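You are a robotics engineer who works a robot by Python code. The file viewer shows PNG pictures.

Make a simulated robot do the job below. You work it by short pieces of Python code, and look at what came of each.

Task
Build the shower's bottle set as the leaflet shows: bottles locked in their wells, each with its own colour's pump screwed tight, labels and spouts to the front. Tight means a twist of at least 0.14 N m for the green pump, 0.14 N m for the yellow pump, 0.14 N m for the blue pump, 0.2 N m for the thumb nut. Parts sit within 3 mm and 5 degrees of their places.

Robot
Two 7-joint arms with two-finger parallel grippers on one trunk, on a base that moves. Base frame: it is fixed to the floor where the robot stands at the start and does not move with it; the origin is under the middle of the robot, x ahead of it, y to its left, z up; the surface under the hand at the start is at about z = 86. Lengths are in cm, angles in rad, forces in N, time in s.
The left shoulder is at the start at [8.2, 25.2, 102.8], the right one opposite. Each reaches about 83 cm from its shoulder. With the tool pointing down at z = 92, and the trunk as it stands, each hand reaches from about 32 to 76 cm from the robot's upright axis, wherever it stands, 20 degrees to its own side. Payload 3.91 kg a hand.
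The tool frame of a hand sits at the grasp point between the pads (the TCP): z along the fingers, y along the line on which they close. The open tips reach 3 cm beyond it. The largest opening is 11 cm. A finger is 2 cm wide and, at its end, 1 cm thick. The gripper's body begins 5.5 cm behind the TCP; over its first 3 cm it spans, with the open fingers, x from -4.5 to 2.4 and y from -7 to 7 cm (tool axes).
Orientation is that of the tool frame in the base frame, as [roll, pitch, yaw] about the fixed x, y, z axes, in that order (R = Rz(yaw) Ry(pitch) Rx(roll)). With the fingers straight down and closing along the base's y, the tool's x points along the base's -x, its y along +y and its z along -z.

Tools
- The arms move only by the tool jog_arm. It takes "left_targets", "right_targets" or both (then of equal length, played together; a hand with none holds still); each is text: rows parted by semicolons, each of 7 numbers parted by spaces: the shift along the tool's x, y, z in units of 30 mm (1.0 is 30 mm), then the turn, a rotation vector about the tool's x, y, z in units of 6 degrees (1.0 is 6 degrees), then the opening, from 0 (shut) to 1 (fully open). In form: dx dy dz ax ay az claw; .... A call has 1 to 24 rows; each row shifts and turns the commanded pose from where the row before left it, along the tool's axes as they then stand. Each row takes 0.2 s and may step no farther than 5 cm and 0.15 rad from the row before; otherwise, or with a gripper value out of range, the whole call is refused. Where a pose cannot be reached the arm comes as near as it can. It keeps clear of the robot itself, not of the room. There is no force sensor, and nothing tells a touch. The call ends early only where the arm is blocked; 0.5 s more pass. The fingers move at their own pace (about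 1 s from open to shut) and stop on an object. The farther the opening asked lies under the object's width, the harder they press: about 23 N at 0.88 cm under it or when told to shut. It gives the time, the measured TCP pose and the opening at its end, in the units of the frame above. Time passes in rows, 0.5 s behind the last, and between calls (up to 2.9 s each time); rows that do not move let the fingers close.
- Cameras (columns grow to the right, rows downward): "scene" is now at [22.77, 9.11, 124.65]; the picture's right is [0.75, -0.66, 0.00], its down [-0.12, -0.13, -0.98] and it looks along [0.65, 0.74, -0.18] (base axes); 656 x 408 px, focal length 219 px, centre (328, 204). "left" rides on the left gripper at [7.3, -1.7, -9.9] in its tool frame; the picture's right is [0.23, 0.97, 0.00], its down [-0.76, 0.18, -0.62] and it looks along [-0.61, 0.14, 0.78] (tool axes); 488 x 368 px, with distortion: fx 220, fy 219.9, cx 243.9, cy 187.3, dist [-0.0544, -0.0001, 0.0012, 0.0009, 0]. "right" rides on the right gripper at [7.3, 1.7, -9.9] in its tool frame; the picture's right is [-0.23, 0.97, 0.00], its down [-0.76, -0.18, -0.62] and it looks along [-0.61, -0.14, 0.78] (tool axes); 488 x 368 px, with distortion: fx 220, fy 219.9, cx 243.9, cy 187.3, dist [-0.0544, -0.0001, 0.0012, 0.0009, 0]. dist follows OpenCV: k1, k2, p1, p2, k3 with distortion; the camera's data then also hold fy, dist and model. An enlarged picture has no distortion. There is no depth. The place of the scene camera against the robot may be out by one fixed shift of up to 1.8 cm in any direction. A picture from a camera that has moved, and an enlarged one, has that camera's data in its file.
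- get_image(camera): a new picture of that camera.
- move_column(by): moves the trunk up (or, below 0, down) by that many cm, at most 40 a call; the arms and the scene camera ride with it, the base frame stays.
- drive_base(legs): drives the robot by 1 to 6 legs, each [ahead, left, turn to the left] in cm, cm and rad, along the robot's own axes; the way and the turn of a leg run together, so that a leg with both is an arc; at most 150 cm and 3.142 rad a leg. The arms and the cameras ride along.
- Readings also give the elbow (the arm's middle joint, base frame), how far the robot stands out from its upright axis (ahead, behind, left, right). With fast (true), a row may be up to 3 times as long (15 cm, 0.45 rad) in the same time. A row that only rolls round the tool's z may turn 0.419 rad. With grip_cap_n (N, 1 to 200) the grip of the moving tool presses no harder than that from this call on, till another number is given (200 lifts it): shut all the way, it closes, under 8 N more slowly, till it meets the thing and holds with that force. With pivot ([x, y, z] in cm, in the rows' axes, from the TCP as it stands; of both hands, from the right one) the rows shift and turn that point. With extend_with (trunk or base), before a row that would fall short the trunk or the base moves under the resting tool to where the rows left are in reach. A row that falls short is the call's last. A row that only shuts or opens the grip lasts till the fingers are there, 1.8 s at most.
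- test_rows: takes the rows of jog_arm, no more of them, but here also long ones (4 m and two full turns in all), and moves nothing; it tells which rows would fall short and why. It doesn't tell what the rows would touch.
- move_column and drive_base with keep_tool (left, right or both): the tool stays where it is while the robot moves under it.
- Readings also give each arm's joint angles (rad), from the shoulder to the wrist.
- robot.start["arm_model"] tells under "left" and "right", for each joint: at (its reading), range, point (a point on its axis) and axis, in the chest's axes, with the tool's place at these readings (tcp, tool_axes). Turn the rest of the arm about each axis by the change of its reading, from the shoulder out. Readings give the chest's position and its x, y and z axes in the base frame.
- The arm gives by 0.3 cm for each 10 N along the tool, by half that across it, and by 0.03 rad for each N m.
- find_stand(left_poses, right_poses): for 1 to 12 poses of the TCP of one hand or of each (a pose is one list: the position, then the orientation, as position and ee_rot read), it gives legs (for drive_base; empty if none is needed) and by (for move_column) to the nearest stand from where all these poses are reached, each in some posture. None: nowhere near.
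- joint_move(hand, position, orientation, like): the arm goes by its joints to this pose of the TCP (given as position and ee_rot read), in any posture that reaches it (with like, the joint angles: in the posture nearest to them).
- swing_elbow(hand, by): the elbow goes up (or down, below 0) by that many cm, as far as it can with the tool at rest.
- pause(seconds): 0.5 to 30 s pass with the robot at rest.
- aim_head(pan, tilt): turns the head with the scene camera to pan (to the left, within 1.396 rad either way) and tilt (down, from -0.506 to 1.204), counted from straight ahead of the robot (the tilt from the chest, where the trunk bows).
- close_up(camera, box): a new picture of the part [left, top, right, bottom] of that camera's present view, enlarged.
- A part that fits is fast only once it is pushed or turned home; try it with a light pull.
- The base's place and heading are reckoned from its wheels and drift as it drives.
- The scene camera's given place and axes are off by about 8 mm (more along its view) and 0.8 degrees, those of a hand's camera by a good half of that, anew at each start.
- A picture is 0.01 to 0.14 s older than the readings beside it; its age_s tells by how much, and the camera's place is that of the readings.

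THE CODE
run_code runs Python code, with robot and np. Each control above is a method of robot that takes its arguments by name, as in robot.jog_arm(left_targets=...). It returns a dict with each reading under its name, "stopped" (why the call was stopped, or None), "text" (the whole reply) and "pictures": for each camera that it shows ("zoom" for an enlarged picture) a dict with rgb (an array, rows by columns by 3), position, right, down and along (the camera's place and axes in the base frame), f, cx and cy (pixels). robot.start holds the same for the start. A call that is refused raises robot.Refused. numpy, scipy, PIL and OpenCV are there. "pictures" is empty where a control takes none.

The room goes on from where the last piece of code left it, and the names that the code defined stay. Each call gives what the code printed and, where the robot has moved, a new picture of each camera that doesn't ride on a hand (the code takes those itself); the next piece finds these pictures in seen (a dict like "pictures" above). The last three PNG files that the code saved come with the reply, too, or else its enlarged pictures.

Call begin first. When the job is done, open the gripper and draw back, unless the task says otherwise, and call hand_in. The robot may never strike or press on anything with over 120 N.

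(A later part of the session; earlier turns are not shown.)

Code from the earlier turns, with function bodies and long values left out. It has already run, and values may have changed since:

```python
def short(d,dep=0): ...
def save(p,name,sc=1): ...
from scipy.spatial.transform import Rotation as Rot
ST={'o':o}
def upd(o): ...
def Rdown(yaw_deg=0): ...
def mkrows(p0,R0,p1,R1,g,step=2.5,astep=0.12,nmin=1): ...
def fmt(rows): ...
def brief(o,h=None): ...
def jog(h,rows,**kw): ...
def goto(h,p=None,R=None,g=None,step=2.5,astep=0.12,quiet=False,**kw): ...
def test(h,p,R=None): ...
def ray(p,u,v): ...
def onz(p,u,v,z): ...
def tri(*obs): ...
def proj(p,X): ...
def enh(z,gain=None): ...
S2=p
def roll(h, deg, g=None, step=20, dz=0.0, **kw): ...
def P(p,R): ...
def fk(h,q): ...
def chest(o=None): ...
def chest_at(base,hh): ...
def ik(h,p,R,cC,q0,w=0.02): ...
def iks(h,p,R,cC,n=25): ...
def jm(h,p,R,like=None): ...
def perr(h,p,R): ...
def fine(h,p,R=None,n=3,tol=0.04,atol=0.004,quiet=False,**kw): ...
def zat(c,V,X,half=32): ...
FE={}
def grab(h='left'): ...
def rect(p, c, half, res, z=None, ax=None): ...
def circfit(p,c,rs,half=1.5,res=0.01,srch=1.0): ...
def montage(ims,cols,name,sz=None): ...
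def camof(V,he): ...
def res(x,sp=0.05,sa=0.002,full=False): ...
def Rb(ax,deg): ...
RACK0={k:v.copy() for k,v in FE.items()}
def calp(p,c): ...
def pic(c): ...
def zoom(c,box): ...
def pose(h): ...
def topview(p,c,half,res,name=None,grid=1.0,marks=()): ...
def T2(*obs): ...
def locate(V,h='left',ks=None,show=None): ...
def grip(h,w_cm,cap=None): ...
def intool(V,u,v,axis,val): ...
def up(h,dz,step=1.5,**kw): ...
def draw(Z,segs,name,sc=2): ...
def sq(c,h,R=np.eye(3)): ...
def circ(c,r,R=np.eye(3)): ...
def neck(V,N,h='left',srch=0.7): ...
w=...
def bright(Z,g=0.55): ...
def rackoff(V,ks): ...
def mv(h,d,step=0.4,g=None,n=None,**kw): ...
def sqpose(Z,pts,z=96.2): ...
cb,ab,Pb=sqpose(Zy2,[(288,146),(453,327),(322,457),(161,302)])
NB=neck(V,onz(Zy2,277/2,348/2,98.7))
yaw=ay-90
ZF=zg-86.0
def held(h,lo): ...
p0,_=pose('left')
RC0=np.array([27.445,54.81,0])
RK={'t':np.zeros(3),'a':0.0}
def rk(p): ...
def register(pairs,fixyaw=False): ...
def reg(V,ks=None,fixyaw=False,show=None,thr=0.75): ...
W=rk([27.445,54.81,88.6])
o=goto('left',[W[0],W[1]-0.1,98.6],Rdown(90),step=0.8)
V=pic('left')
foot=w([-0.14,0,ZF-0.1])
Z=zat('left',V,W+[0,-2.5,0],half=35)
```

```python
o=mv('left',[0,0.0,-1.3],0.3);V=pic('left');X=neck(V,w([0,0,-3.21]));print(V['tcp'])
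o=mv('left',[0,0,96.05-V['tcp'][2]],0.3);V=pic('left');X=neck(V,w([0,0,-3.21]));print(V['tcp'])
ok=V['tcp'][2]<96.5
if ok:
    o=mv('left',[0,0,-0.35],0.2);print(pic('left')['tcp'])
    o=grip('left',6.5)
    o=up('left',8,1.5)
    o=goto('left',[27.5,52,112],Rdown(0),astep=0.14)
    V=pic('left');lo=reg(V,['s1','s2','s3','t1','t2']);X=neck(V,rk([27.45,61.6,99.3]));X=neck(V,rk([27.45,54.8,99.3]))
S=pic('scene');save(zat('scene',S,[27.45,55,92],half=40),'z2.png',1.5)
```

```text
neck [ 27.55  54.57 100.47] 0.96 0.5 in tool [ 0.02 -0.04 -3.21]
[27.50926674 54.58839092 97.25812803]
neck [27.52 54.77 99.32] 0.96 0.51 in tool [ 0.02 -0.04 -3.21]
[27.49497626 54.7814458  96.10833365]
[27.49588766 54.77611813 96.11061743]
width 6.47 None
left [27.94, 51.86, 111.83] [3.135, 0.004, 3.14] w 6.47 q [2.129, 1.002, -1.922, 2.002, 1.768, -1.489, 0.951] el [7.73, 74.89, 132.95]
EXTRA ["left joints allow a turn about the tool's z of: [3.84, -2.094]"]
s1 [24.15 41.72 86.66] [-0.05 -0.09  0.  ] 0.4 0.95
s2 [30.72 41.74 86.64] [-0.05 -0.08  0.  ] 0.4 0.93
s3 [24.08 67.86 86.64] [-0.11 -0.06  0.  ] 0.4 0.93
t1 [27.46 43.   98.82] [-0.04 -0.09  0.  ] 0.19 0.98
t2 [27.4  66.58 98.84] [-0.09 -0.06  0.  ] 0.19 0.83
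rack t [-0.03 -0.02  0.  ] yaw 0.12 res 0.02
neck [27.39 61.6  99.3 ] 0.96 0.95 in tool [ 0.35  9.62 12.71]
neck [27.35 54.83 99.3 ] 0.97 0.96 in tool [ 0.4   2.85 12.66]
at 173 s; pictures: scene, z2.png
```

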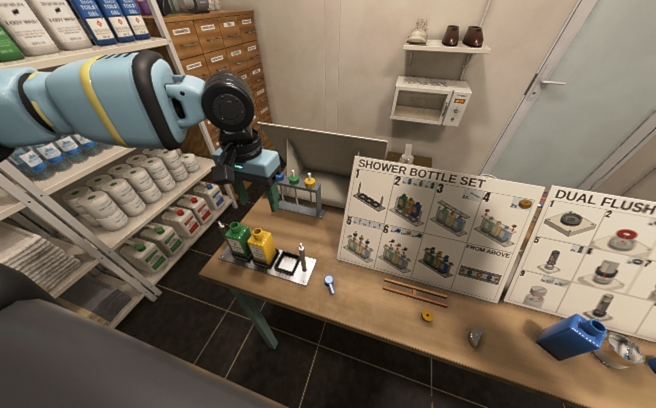

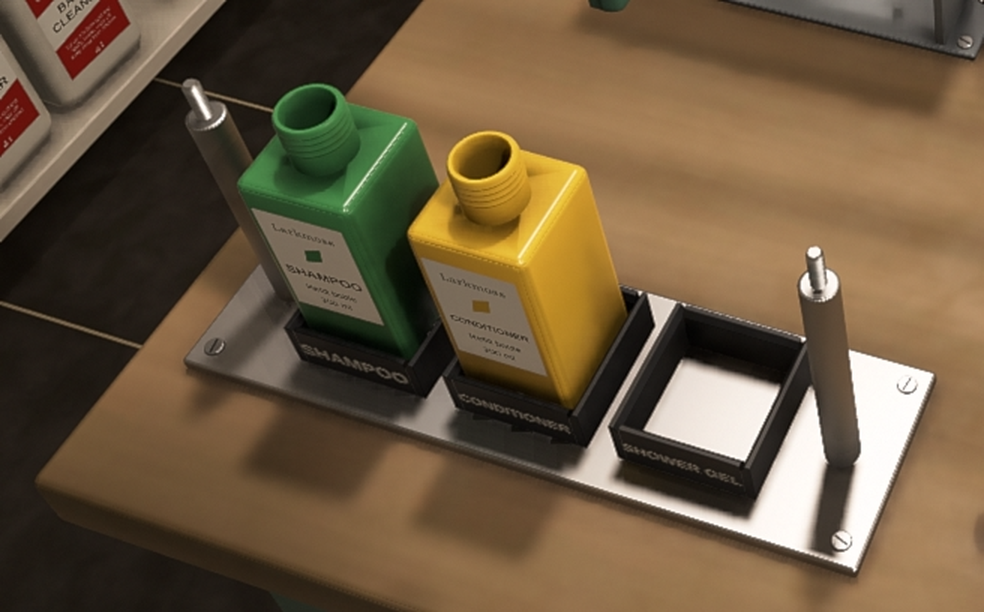

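```python
NECK0={'g':np.array([27.445-0.0,61.62,99.3]),'y':np.array([27.38,54.85,99.3])}
o=goto('left',[27,46,112],Rdown(-36),quiet=True)
o=upd(robot.drive_base(legs=[[0,-45,0]])); print(o['robot x, y, heading'],o.get('stopped'))
yaw=ab-90
o=goto('left',[NB[0],NB[1],110],Rdown(yaw),g=6.2/11,astep=0.14,quiet=True)
o=goto('left',[NB[0],NB[1],103.5],Rdown(yaw),step=1.5)
V=pic('left');X=neck(V,NB);Z=zat('left',V,X+[0,0,-2],half=80)
Ry=Rb('z',ab)
draw(Z,[(sq([X[0],X[1],96.2],2.25,Ry),(255,0,0)),(sq([X[0],X[1],86.1],2.22,Ry),(255,0,0)),(circ(X,0.95),(255,0,0))],'z0.png')
```

```text
[-12.32, -23.67, -0.007] None
left [27.48, -16.03, 103.48] [3.141, -0.001, 2.508] w 6.19 q [1.904, 0.424, -1.899, 1.873, 1.676, -1.286, 0.775] el [19.59, 12.74, 130.9]
EXTRA ["left joints allow a turn about the tool's z of: [3.665, -2.269]"]
neck [ 27.18 -16.35  98.7 ] 0.94 0.74 in tool [-0.1  -0.32  4.84]
at 182 s; pictures: scene, z0.png
```

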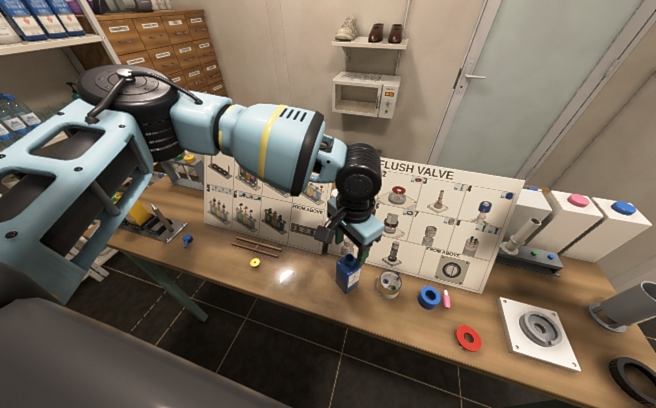

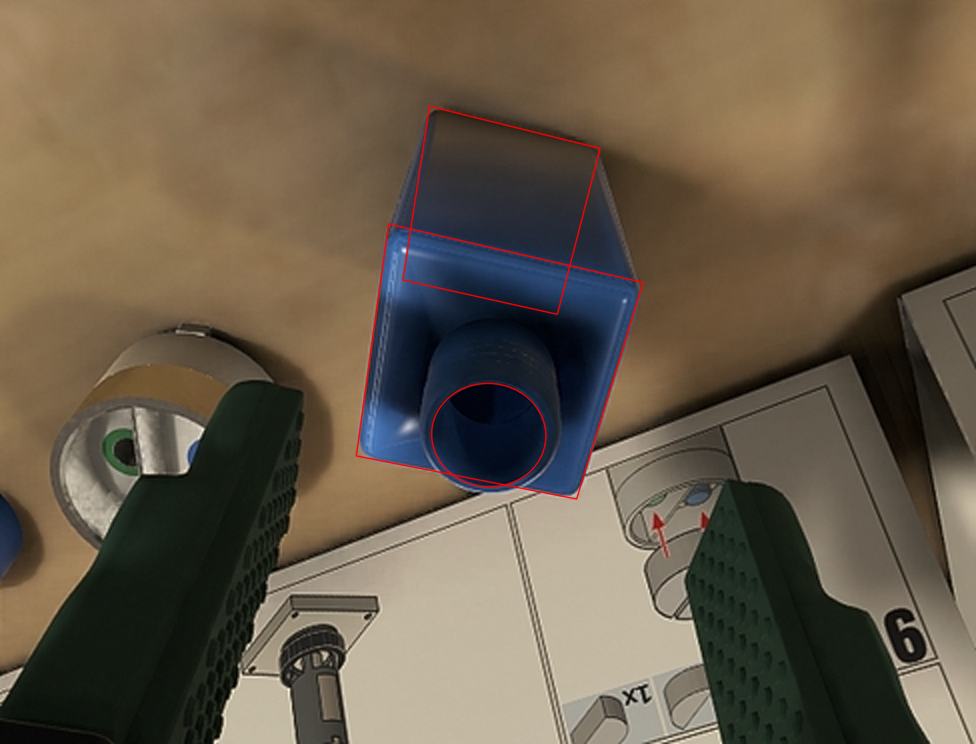

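```python
NB=X.copy()
o=goto('left',[X[0],X[1],98.5],Rdown(yaw),step=1.2,quiet=True)
V=pic('left');X=neck(V,NB)
o=goto('left',[X[0],X[1],95.4],Rdown(yaw),step=1.0,quiet=True)
V=pic('left');X=neck(V,NB)
o=grip('left',0)
V=pic('left');X=neck(V,NB);zg=V['tcp'][2];print(V['tcp']);ZF=zg-86.0
o=up('left',1.2,0.5);o=upd(robot.pause(seconds=1));held('left',4.3)
o=goto('left',[27.2,-13,101],Rdown(yaw),step=1.0,quiet=True);held('left',4.3)
o=goto('left',[27,-12,101],Rdown(-90),step=1.0,astep=0.1);held('left',4.3)
o=upd(robot.drive_base(legs=[[0,46,0]])); print(o['robot x, y, heading'],o.get('stopped'));brief(o,'left');held('left',4.3)
V=pic('left')
Z=zat('left',V,w([2,0,ZF]),half=35)
draw(bright(Z,0.8),[(sq(w([0,0,ZF-0.1]),2.22,V['R']),(255,0,0))],'z0.png')
p0,_=pose('left')
o=goto('left',[27.4,p0[1],110.5],Rdown(-90),step=1.5,quiet=True);held('left',4.3)
o=goto('left',[27.4,48,110.5],Rdown(-90),step=1.5);held('left',4.3)
V=pic('left');save(V,'l.png',1.5)
```

```text
neck [ 27.18 -16.25  98.7 ] 0.95 0.71 in tool [ 0.17  0.12 -0.02]
neck [ 26.99 -16.17  98.7 ] 0.99 0.37 in tool [ 0.21 -0.09 -3.64]
width 4.59 None
neck [ 27.15 -16.08  98.7 ] 0.99 0.32 in tool [ 0.13  0.01 -3.58]
[ 27.25574426 -16.17772831  95.12305121]
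left [26.96, -11.85, 100.7] [-3.142, 0.0, 1.573] w 4.59 q [1.878, 0.531, -1.96, 1.939, 1.602, -1.239, -0.19] el [18.49, 15.99, 129.52]
EXTRA ["left joints allow a turn about the tool's z of: [2.793, -3.142]"]
[-11.74, 23.44, 0.004] None
left [27.04, 35.42, 100.64] [3.141, 0.0, 1.584] w 4.59 q [1.878, 0.532, -1.958, 1.941, 1.602, -1.239, -0.188] el [18.24, 63.1, 129.67]
left [27.45, 48.16, 110.51] [-3.141, 0.003, 1.574] w 4.59 q [2.072, 0.92, -1.899, 2.025, 1.752, -1.443, -0.517] el [9.63, 73.2, 132.77]
EXTRA ["left joints allow a turn about the tool's z of: [2.443, -3.491]"]
at 200 s; pictures: scene, z0.png, l.png
```

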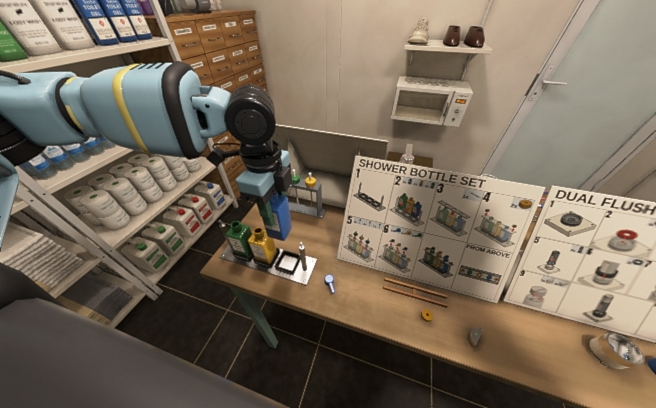

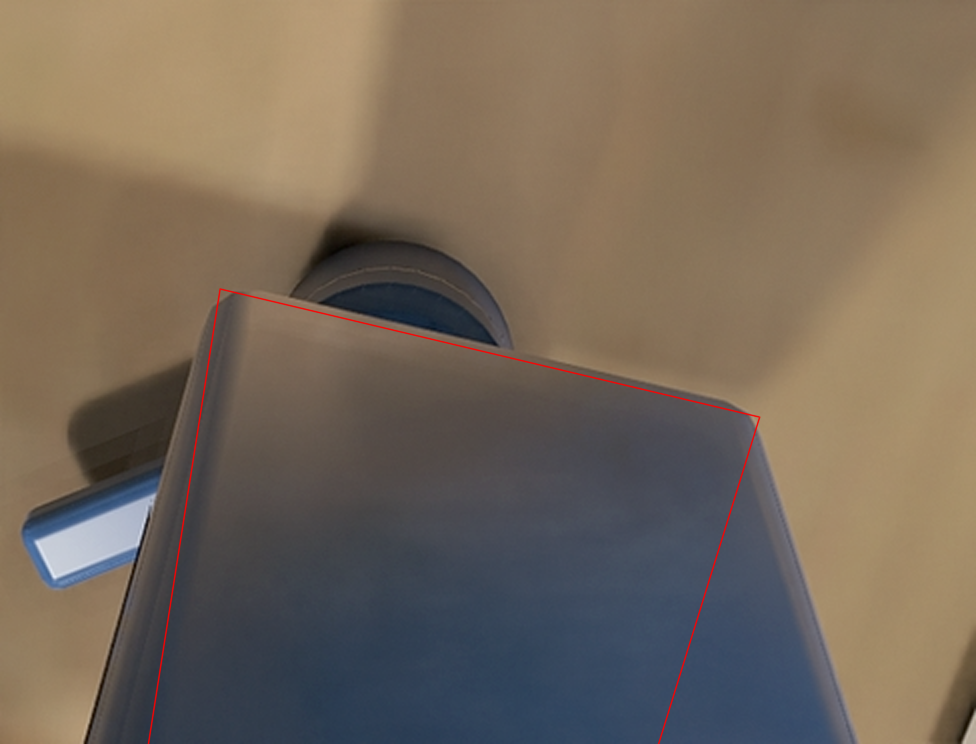

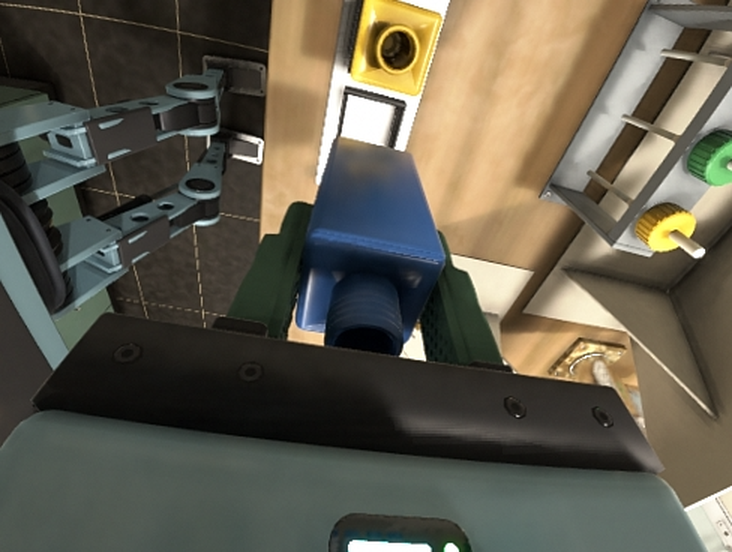

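```python
X=neck(V,rk(NECK0['y']));register([(NECK0['y'],X)],True)
W=rk([27.445,48.01,88.6])
o=goto('left',[W[0],W[1]-0.1,103],Rdown(-90),step=1.5,quiet=True)
V=pic('left');X=neck(V,rk(NECK0['y']));register([(NECK0['y'],X)],True);W=rk([27.445,48.01,88.6])
o=goto('left',[W[0],W[1]-0.1,98.4],Rdown(-90),step=0.8);held('left',4.3)
V=pic('left');X=neck(V,rk(NECK0['y']));register([(NECK0['y'],X)],True);W=rk([27.445,48.01,88.6])
foot=w([0.07,0,ZF-0.1]);print('foot',foot,W,Rot.from_matrix(V['R']@Rdown(-90).T).as_rotvec())
Z=zat('left',V,W+[0,2.5,0],half=35)
draw(bright(Z,0.6),[(sq(foot,2.22,V['R']),(255,0,0)),(sq(W,2.78),(0,255,255))],'z0.png')
```

```text
neck [27.52 55.03 99.3 ] 0.97 0.87 in tool [ 6.74  0.22 11.13]
rack t [0.14 0.18 0.  ] yaw 0.12 res 0.0
neck [27.6  55.03 99.3 ] 0.93 0.82 in tool [ 7.02 -0.13  3.65]
rack t [0.22 0.18 0.  ] yaw 0.12 res 0.0
left [27.57, 48.15, 98.51] [-3.14, 0.001, 1.568] w 4.59 q [1.854, 0.878, -2.007, 1.991, 1.522, -1.234, -0.482] el [11.69, 72.5, 127.85]
EXTRA ["left joints allow a turn about the tool's z of: [2.443, -3.491]"]
neck [27.59 54.97 99.3 ] 0.94 0.85 in tool [ 6.87 -0.01 -0.75]
rack t [0.21 0.12 0.  ] yaw 0.12 res 0.0
foot [27.57392901 48.15512284 89.53711928] [27.67031784 48.12774694 88.6       ] [-0.00148862  0.00036755 -0.00401916]
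at 203 s; pictures: scene, z0.png
```

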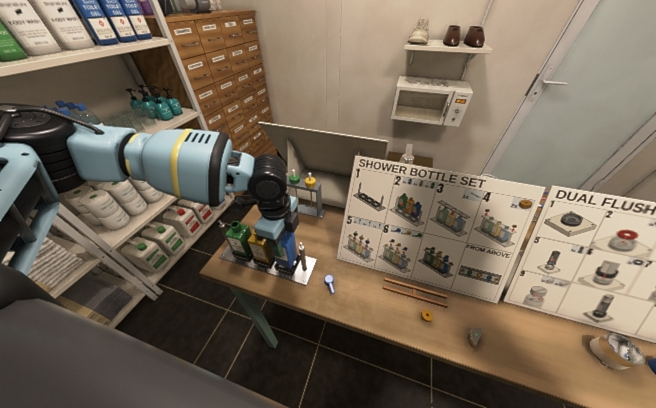

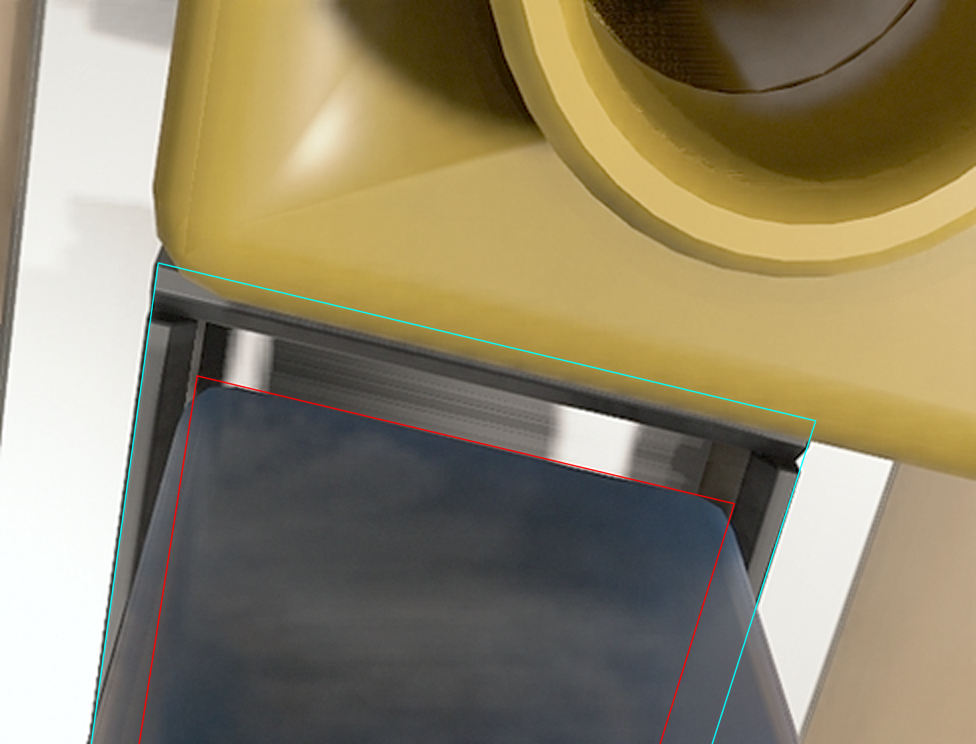

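```python
o=mv('left',[0.1,-0.03,-0.5],0.3)
o=mv('left',[0,0.0,-1.2],0.3);V=pic('left');print(V['tcp'])
o=mv('left',[0,0,95.7-V['tcp'][2]],0.3);V=pic('left');print(V['tcp'])
Z=zat('left',V,w([2,0,ZF]),half=70)
draw(bright(Z,0.6),[(sq(w([0.07,0,ZF-0.1]),2.22,V['R']),(255,0,0)),(circ(w([0.13,0,-3.58]),0.95,V['R']),(255,0,0))],'z0.png')
ok=V['tcp'][2]<96.1
if ok:
    o=mv('left',[0,0,-0.35],0.2);print(pic('left')['tcp'])
    o=grip('left',6.5)
    o=up('left',8,1.5)
    o=goto('left',[27.5,54,112],Rdown(0),astep=0.14)
    V=pic('left');lo=reg(V,['s1','s2','s3','t1','t2'])
    for y in(61.6,54.8,48.0): X=neck(V,rk([27.45,y,99.3]));print(X-rk([27.445,y+0.01,99.3]))
S=pic('scene');save(zat('scene',S,[27.45,55,92],half=40),'z2.png',1.5)
```

```text
[27.70739064 48.01058894 96.67045475]
[27.67935025 47.98634433 95.77559471]
[27.69069675 47.98371521 95.74665416]
width 6.48 None
left [27.68, 53.88, 112.16] [-3.139, 0.002, -3.141] w 6.48 q [2.147, 1.045, -1.941, 1.991, 1.772, -1.494, 0.895] el [6.0, 75.76, 132.58]
EXTRA ["left joints allow a turn about the tool's z of: [3.84, -2.094]"]
s1 [24.27 41.86 86.66] [-0.12 -0.01  0.  ] 0.4 0.92
s2 [30.85 41.86 86.64] [-0.12 -0.02  0.  ] 0.4 0.94
s3 [24.28 67.96 86.64] [-0.07 -0.02  0.  ] 0.4 0.93
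t1 [27.56 43.13 98.82] [-0.14 -0.02  0.  ] 0.19 0.98
t2 [27.56 66.65 98.84] [-0.07 -0.05  0.  ] 0.19 0.91
rack t [0.11 0.1  0.  ] yaw -0.02 res 0.02
neck [27.53 61.69 99.3 ] 0.96 0.97 in tool [ 0.07  7.93 12.74]
[-0.03000327 -0.01500164  0.        ]
neck [27.48 54.93 99.3 ] 0.97 0.95 in tool [ 0.15  1.17 12.75]
[-0.08000327  0.02499836  0.        ]
neck [27.6  48.06 99.3 ] 0.96 0.98 in tool [ 0.05 -5.7  12.75]
[ 0.03999673 -0.04500164  0.        ]
at 212 s; pictures: scene, z0.png, z2.png
```

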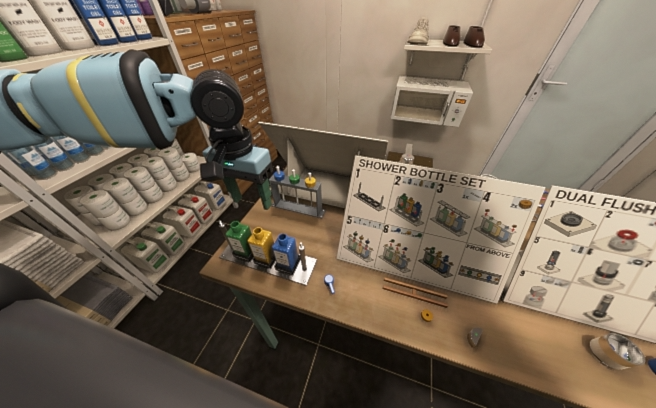

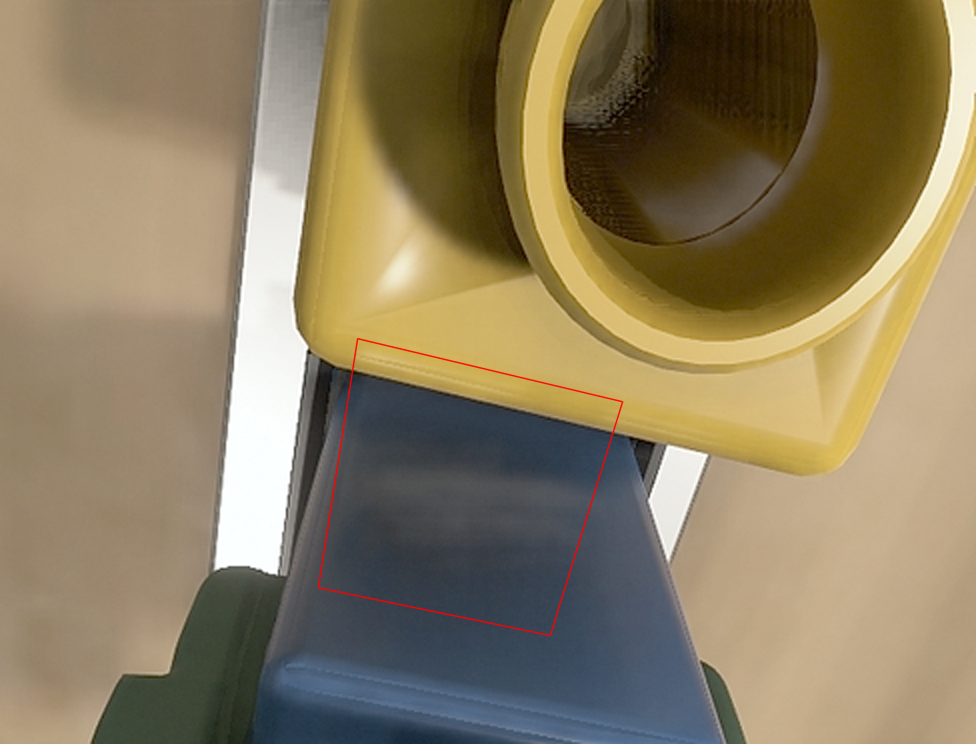

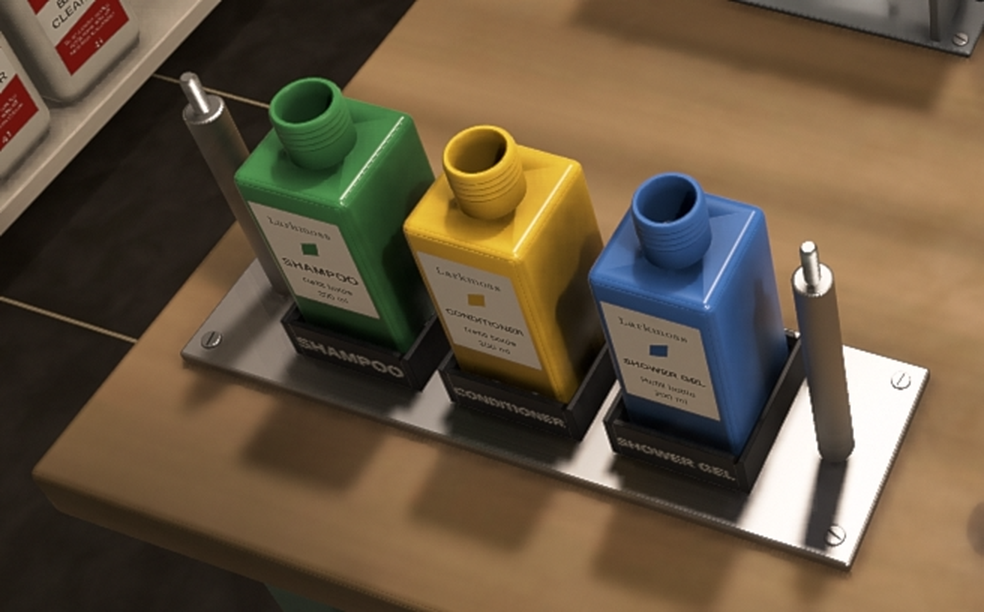

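```python
def base(): return np.array(ST['o']['robot x, y, heading'])
def relp(p):
    b=base();return np.array([b[0],b[1],0])+Rb('z',np.degrees(b[2]))@np.array(p,float)
def relR(yaw): return Rdown(yaw+np.degrees(base()[2]))
o=goto('left',[27.5,50,127],Rdown(0),step=3,quiet=True)
test('left',relp([44,16,128]));test('right',relp([44,-16,128]))
o=goto('left',relp([44,16,128]),relR(0),step=3)
o=goto('right',relp([44,-16,128]),relR(0),step=3)
print(o['stands out'],o['robot x, y, heading'])
```

```text
every row is in reach
every row is in reach
left [32.29, 39.3, 127.98] [3.139, 0.0, -3.141] w 6.48 q [2.314, 0.543, -1.773, 1.573, 2.077, -1.691, 1.0] el [13.7, 63.01, 141.87]
EXTRA ["left joints allow a turn about the tool's z of: [4.014, -2.269]"]
right [32.3, 7.43, 127.91] [-3.141, -0.004, -3.134] w 11.02 q [2.332, 0.552, -1.817, 1.587, 2.096, -1.663, 0.99] el [13.58, -16.76, 142.47]
EXTRA ["right joints allow a turn about the tool's z of: [2.269, -4.014]"]
[49.4, 28.0, 47.2, 47.5] [-11.74, 23.41, 0.004]
at 217 s; pictures: scene
```

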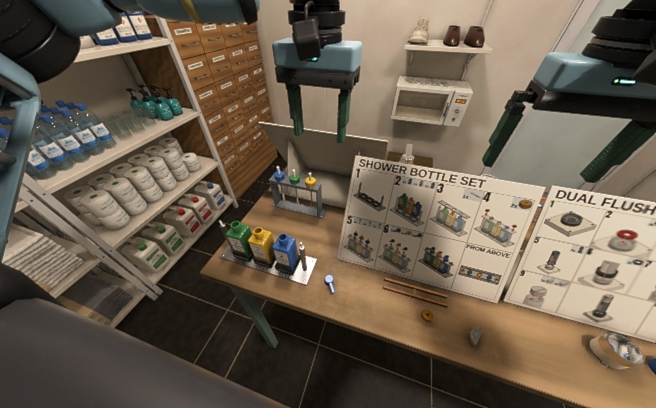

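```python
def drive_to(x,y,hd=None):
    b=base();d=Rb('z',-np.degrees(b[2]))@np.array([x-b[0],y-b[1],0])
    if np.linalg.norm(d)>0.3:
        o=upd(robot.drive_base(legs=[[float(d[0]),float(d[1]),0]]))
        if o.get('stopped') or o.get('cut short'): print(o['text']);raise RuntimeError('drive stopped')
    if hd is not None:
        b=base();da=(np.radians(hd)-b[2]+np.pi)%(2*np.pi)-np.pi
        if abs(da)>0.01:
            o=upd(robot.drive_base(legs=[[0,0,float(da)]]))
            if o.get('stopped') or o.get('cut short'): print(o['text']);raise RuntimeError('drive stopped')
    print('base',base(),'w',ST['o']['left_grip_width'],ST['o']['right_grip_width'])
drive_to(-22,85,-90)
drive_to(-22,103)
drive_to(60,103)
o=upd(robot.aim_head(pan=0.9,tilt=0.6)); A=pic('scene'); save(A,'s1.png',2)
o=upd(robot.aim_head(pan=1.39,tilt=0.5)); B=pic('scene'); save(B,'s2.png',2)
o=upd(robot.aim_head(pan=0.0,tilt=0.8)); C_=pic('scene')
```

```text
base [-21.94   84.55   -1.558] w 6.48 11.02
base [-21.96 104.26  -1.56] w 6.48 11.02
base [ 61.34  103.25   -1.541] w 6.48 11.02
at 242 s; pictures: scene, s1.png, s2.png
```

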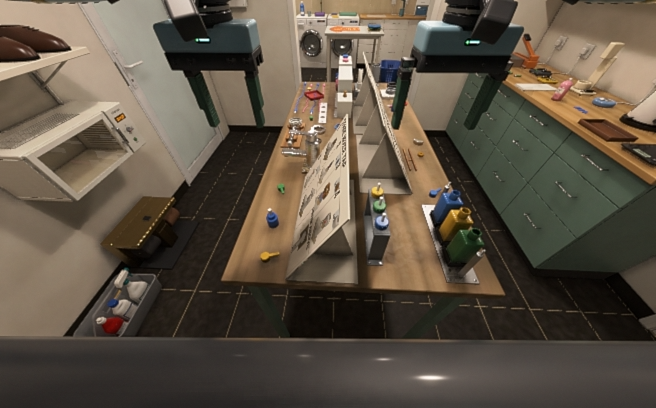

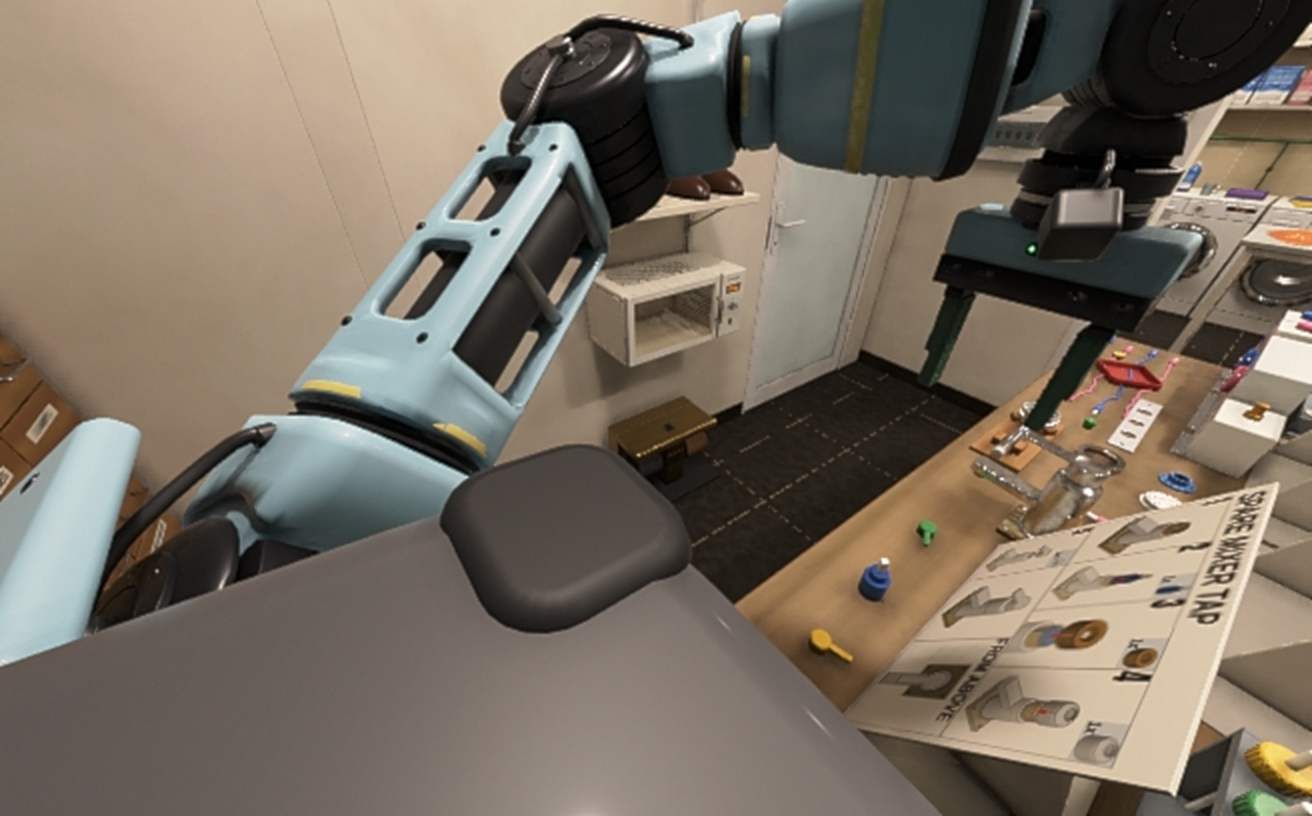

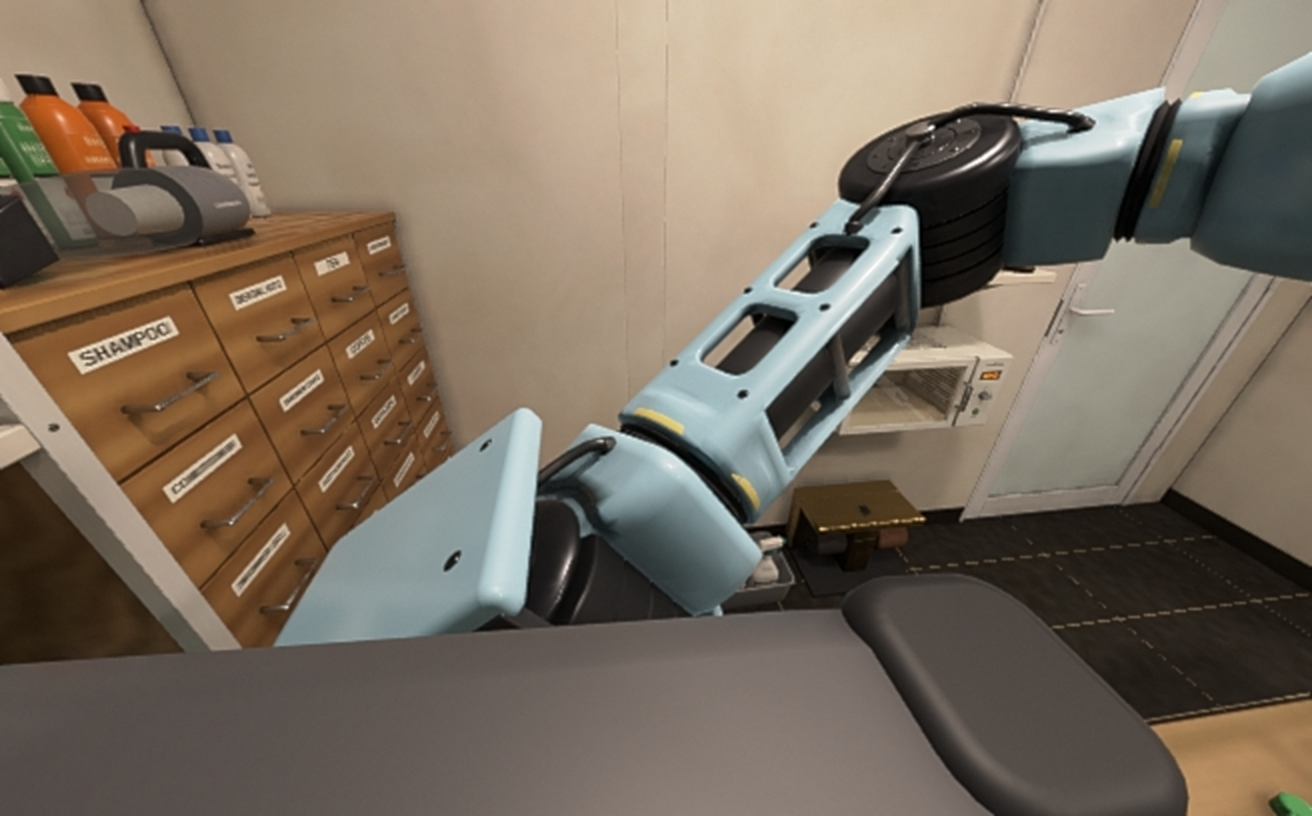

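```python
print('microwave',tri((S2,289,172),(A,314.5,182.5)),tri((S2,351,170),(A,368,164)),tri((S2,289.5,141),(A,313,150.5)))
print('shelf',tri((S2,355,109),(A,378,98)))
print('table corners',onz(C_,221,280,86).round(1),onz(C_,505,294,86).round(1),onz(C_,296,83,86).round(1))
print('machine',onz(C_,178,268,0).round(1),onz(C_,197,220,0).round(1),'bucket',onz(C_,160,277,15).round(1))
print('spouts',onz(C_,265,256,88).round(1),onz(C_,281,187,88).round(1))
print('cabinet',tri((S2,130,82),(B,197,106)))
Z=zoom('scene',(270,75,350,165));save(Z,'z0.png',2)
```

```text
microwave (array([171.35,  30.33,  77.59]), [0.85, 0.85]) (array([172.56, -17.74,  77.79]), [0.09, 0.09]) (array([174.15,  28.72,  99.02]), [0.97, 0.97])
shelf (array([170.43, -17.78, 122.22]), [0.09, 0.09])
table corners [91.1 66.4 86. ] [17.1 68.1 86. ] [ 91.8 -93.7  86. ]
machine [169.7  19.4   0. ] [176.  -24.7   0. ] bucket [166.3  33.2  15. ]
spouts [80.3 60.  88. ] [81.  30.8 88. ]
cabinet (array([195.28, 144.57, 136.76]), [0.23, 0.23])
at 242 s; pictures: z0.png
```

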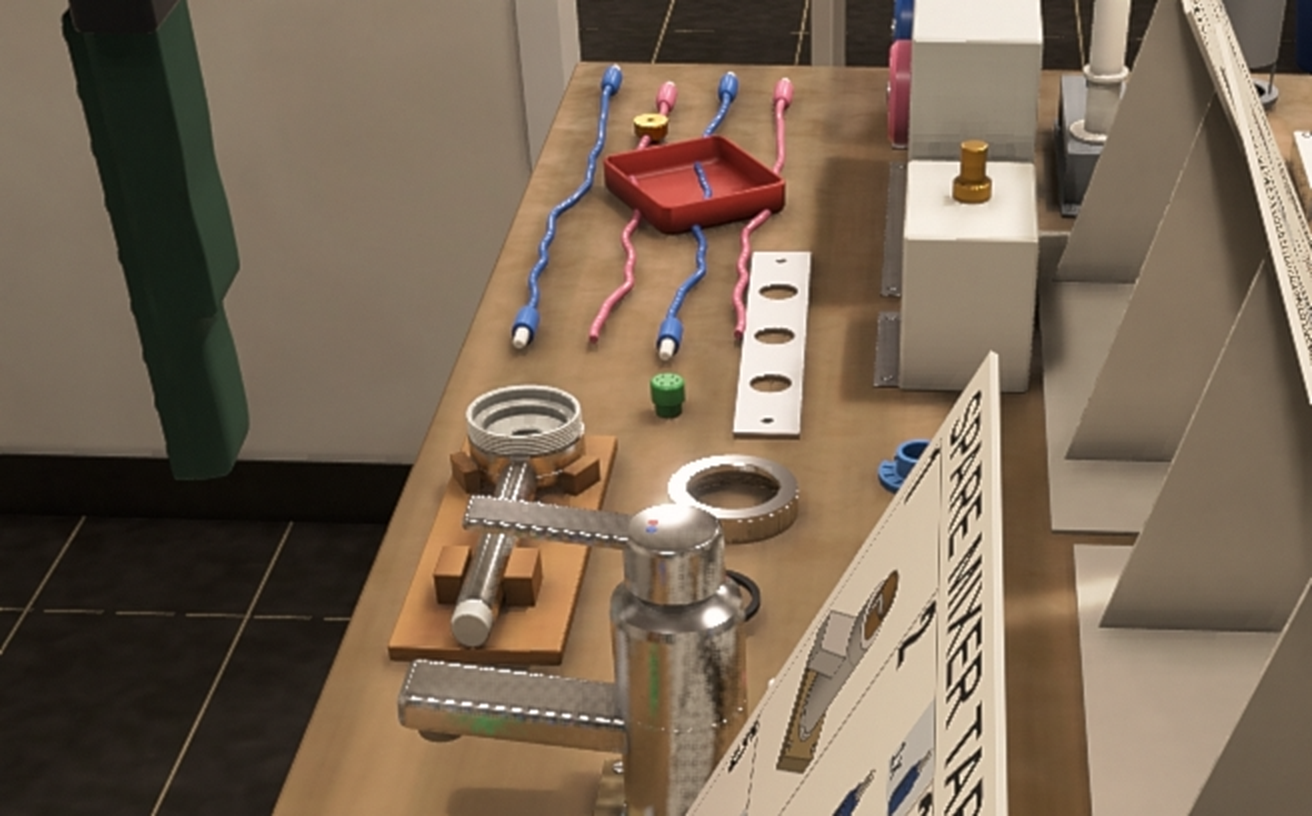

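```python
drive_to(122,98,-90)
drive_to(122,78,180)
drive_to(120,-20,180)
o=upd(robot.aim_head(pan=0.35,tilt=0.85)); A=pic('scene'); save(A,'s1.png',2)
```

```text
base [121.85   97.41   -1.571] w 6.48 11.02
base [121.91  78.85  -3.11] w 6.48 11.02
base [119.46  -20.68    3.145] w 6.48 11.02
at 266 s; pictures: scene, s1.png
```

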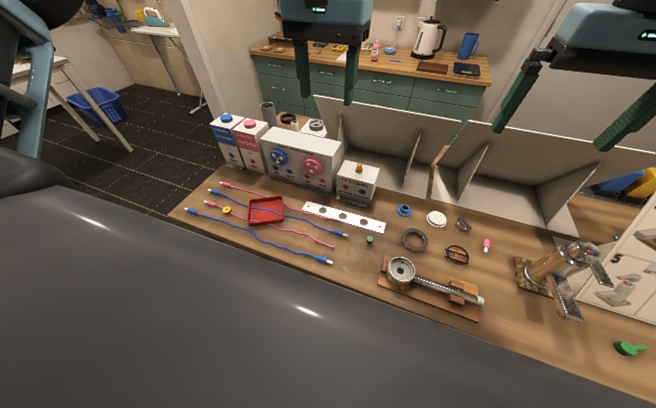

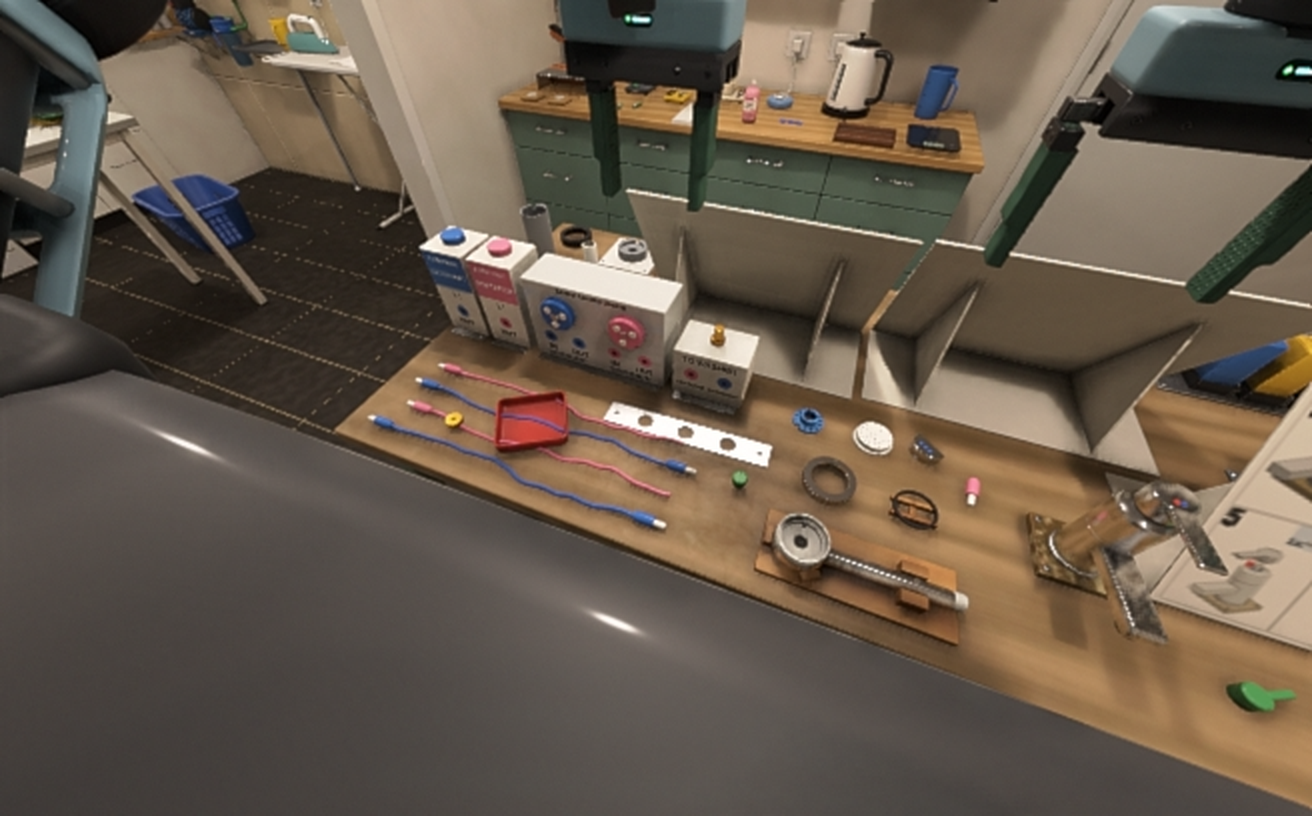

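```python
print('bar',[onz(A,u/2,v/2,86.3).round(1) for u,v in[(615,412),(685,432),(760,453)]],'nut',onz(A,227,210,87.3).round(1),'box',onz(A,372,184,86).round(1), 'edge',onz(A,300,270,86).round(1))
BC=onz(A,342.5,216,86.3)
o=goto('left',[BC[0]+4,BC[1],110],Rdown(180),step=3)
V=pic('left');save(V,'l.png',2);Vb1=V
Z=zat('left',V,BC,half=60);save(Z,'z0.png',2);Zb1=Z
```

```text
bar [array([ 66.1, -46.6,  86.3]), array([ 66.1, -34.4,  86.3]), array([ 66.1, -22.3,  86.3])] nut [ 77.3 -69.9  87.3] box [ 47.9 -28.7  86. ] edge [ 87.2 -39.6  86. ]
left [70.0, -34.21, 110.1] [3.137, -0.003, -0.009] w 6.48 q [2.021, 0.473, -1.916, 1.559, 1.852, -1.384, 1.004] el [88.45, -58.41, 134.1]
EXTRA ["left joints allow a turn about the tool's z of: [4.014, -2.269]"]
at 267 s; pictures: scene, l.png, z0.png
```

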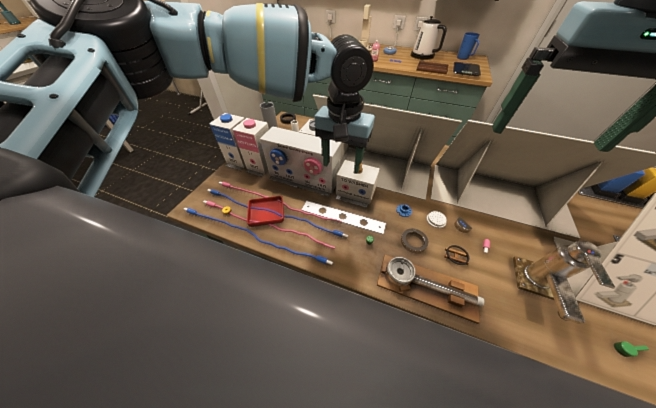

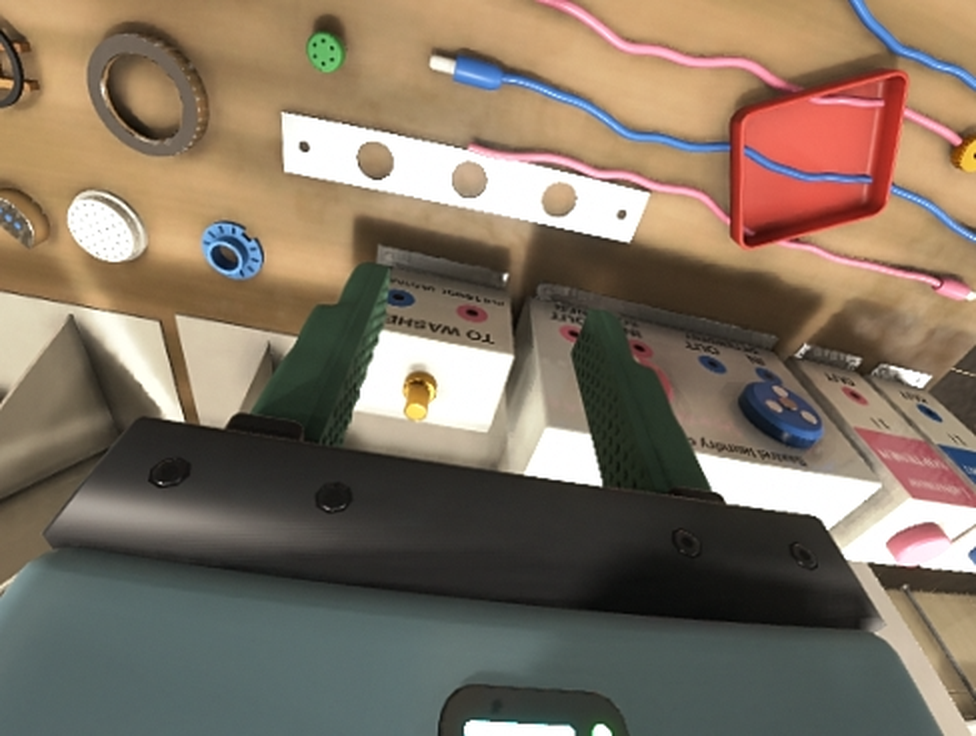

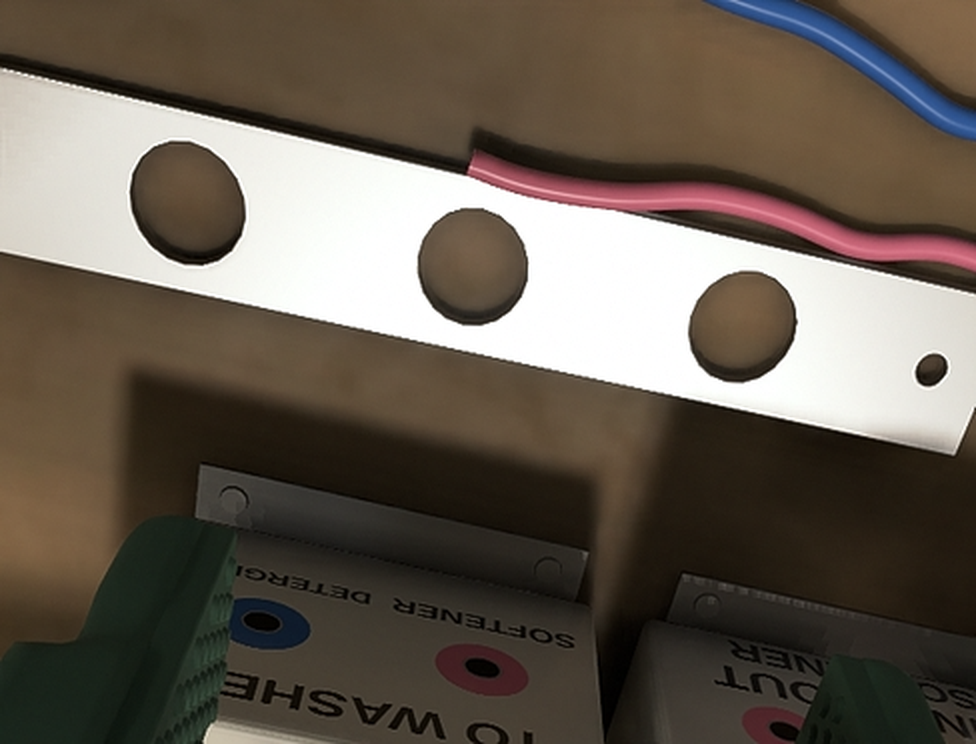

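```python
def barfit(V,pts,z,h='left',show=None):
    out=[];ims=[]
    for X0,big in pts:
        X0=np.array([X0[0],X0[1],z]);u,v=proj(V,X0)[0]
        if not(8<u<480 and 8<v<360): out.append(None);continue
        Z=zat(h,V,X0,half=40)
        X,r,sc,im=circfit(Z,X0,np.arange(1.15,1.5,0.02) if big else np.arange(0.3,0.46,0.01),half=2.4,srch=0.8)
        print(X.round(2),round(r,2),round(sc,2));out.append(X);ims.append(im)
    if show: montage(ims,len(ims),show,(240,240))
    return out
pts=[(onz(V,u/2,v/2,86.35),b) for u,v,b in[(303,146,0),(375,160,1),(469,180,1),(559,199,1),(621,214,0)]]
H1=barfit(V,pts,86.35,show='m.png')
o=goto('left',[66.5,-33,103],Rdown(270),astep=0.14)
V=pic('left');save(V,'l.png',2)
H2=barfit(V,[(h_,b) for h_,(_,b) in zip(H1,pts)],86.35)
Z=zat('left',V,H1[2],half=70);topview(Z,[H1[2][0],H1[2][1]+1.5,86.35],6,0.015,'t.png')
```

```text
[ 68.64 -21.55  86.35] 0.4 0.98
[ 68.69 -26.53  86.35] 1.33 0.96
[ 68.73 -33.33  86.35] 1.35 0.96
[ 68.79 -40.11  86.35] 1.33 0.97
[ 68.83 -45.1   86.35] 0.41 0.98
left [66.57, -32.98, 102.94] [-3.141, -0.006, 1.577] w 6.48 q [1.939, 0.342, -2.073, 1.368, 1.892, -1.211, 2.491] el [86.84, -54.37, 131.97]
EXTRA ["left joints allow a turn about the tool's z of: [5.411, -0.524]"]
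[ 68.64 -26.45  86.35] 1.33 0.98
[ 68.69 -33.26  86.35] 1.33 0.96
[ 68.73 -40.06  86.35] 1.33 0.96
[ 68.77 -45.07  86.35] 0.39 0.97
at 270 s; pictures: scene, m.png, l.png, t.png
```

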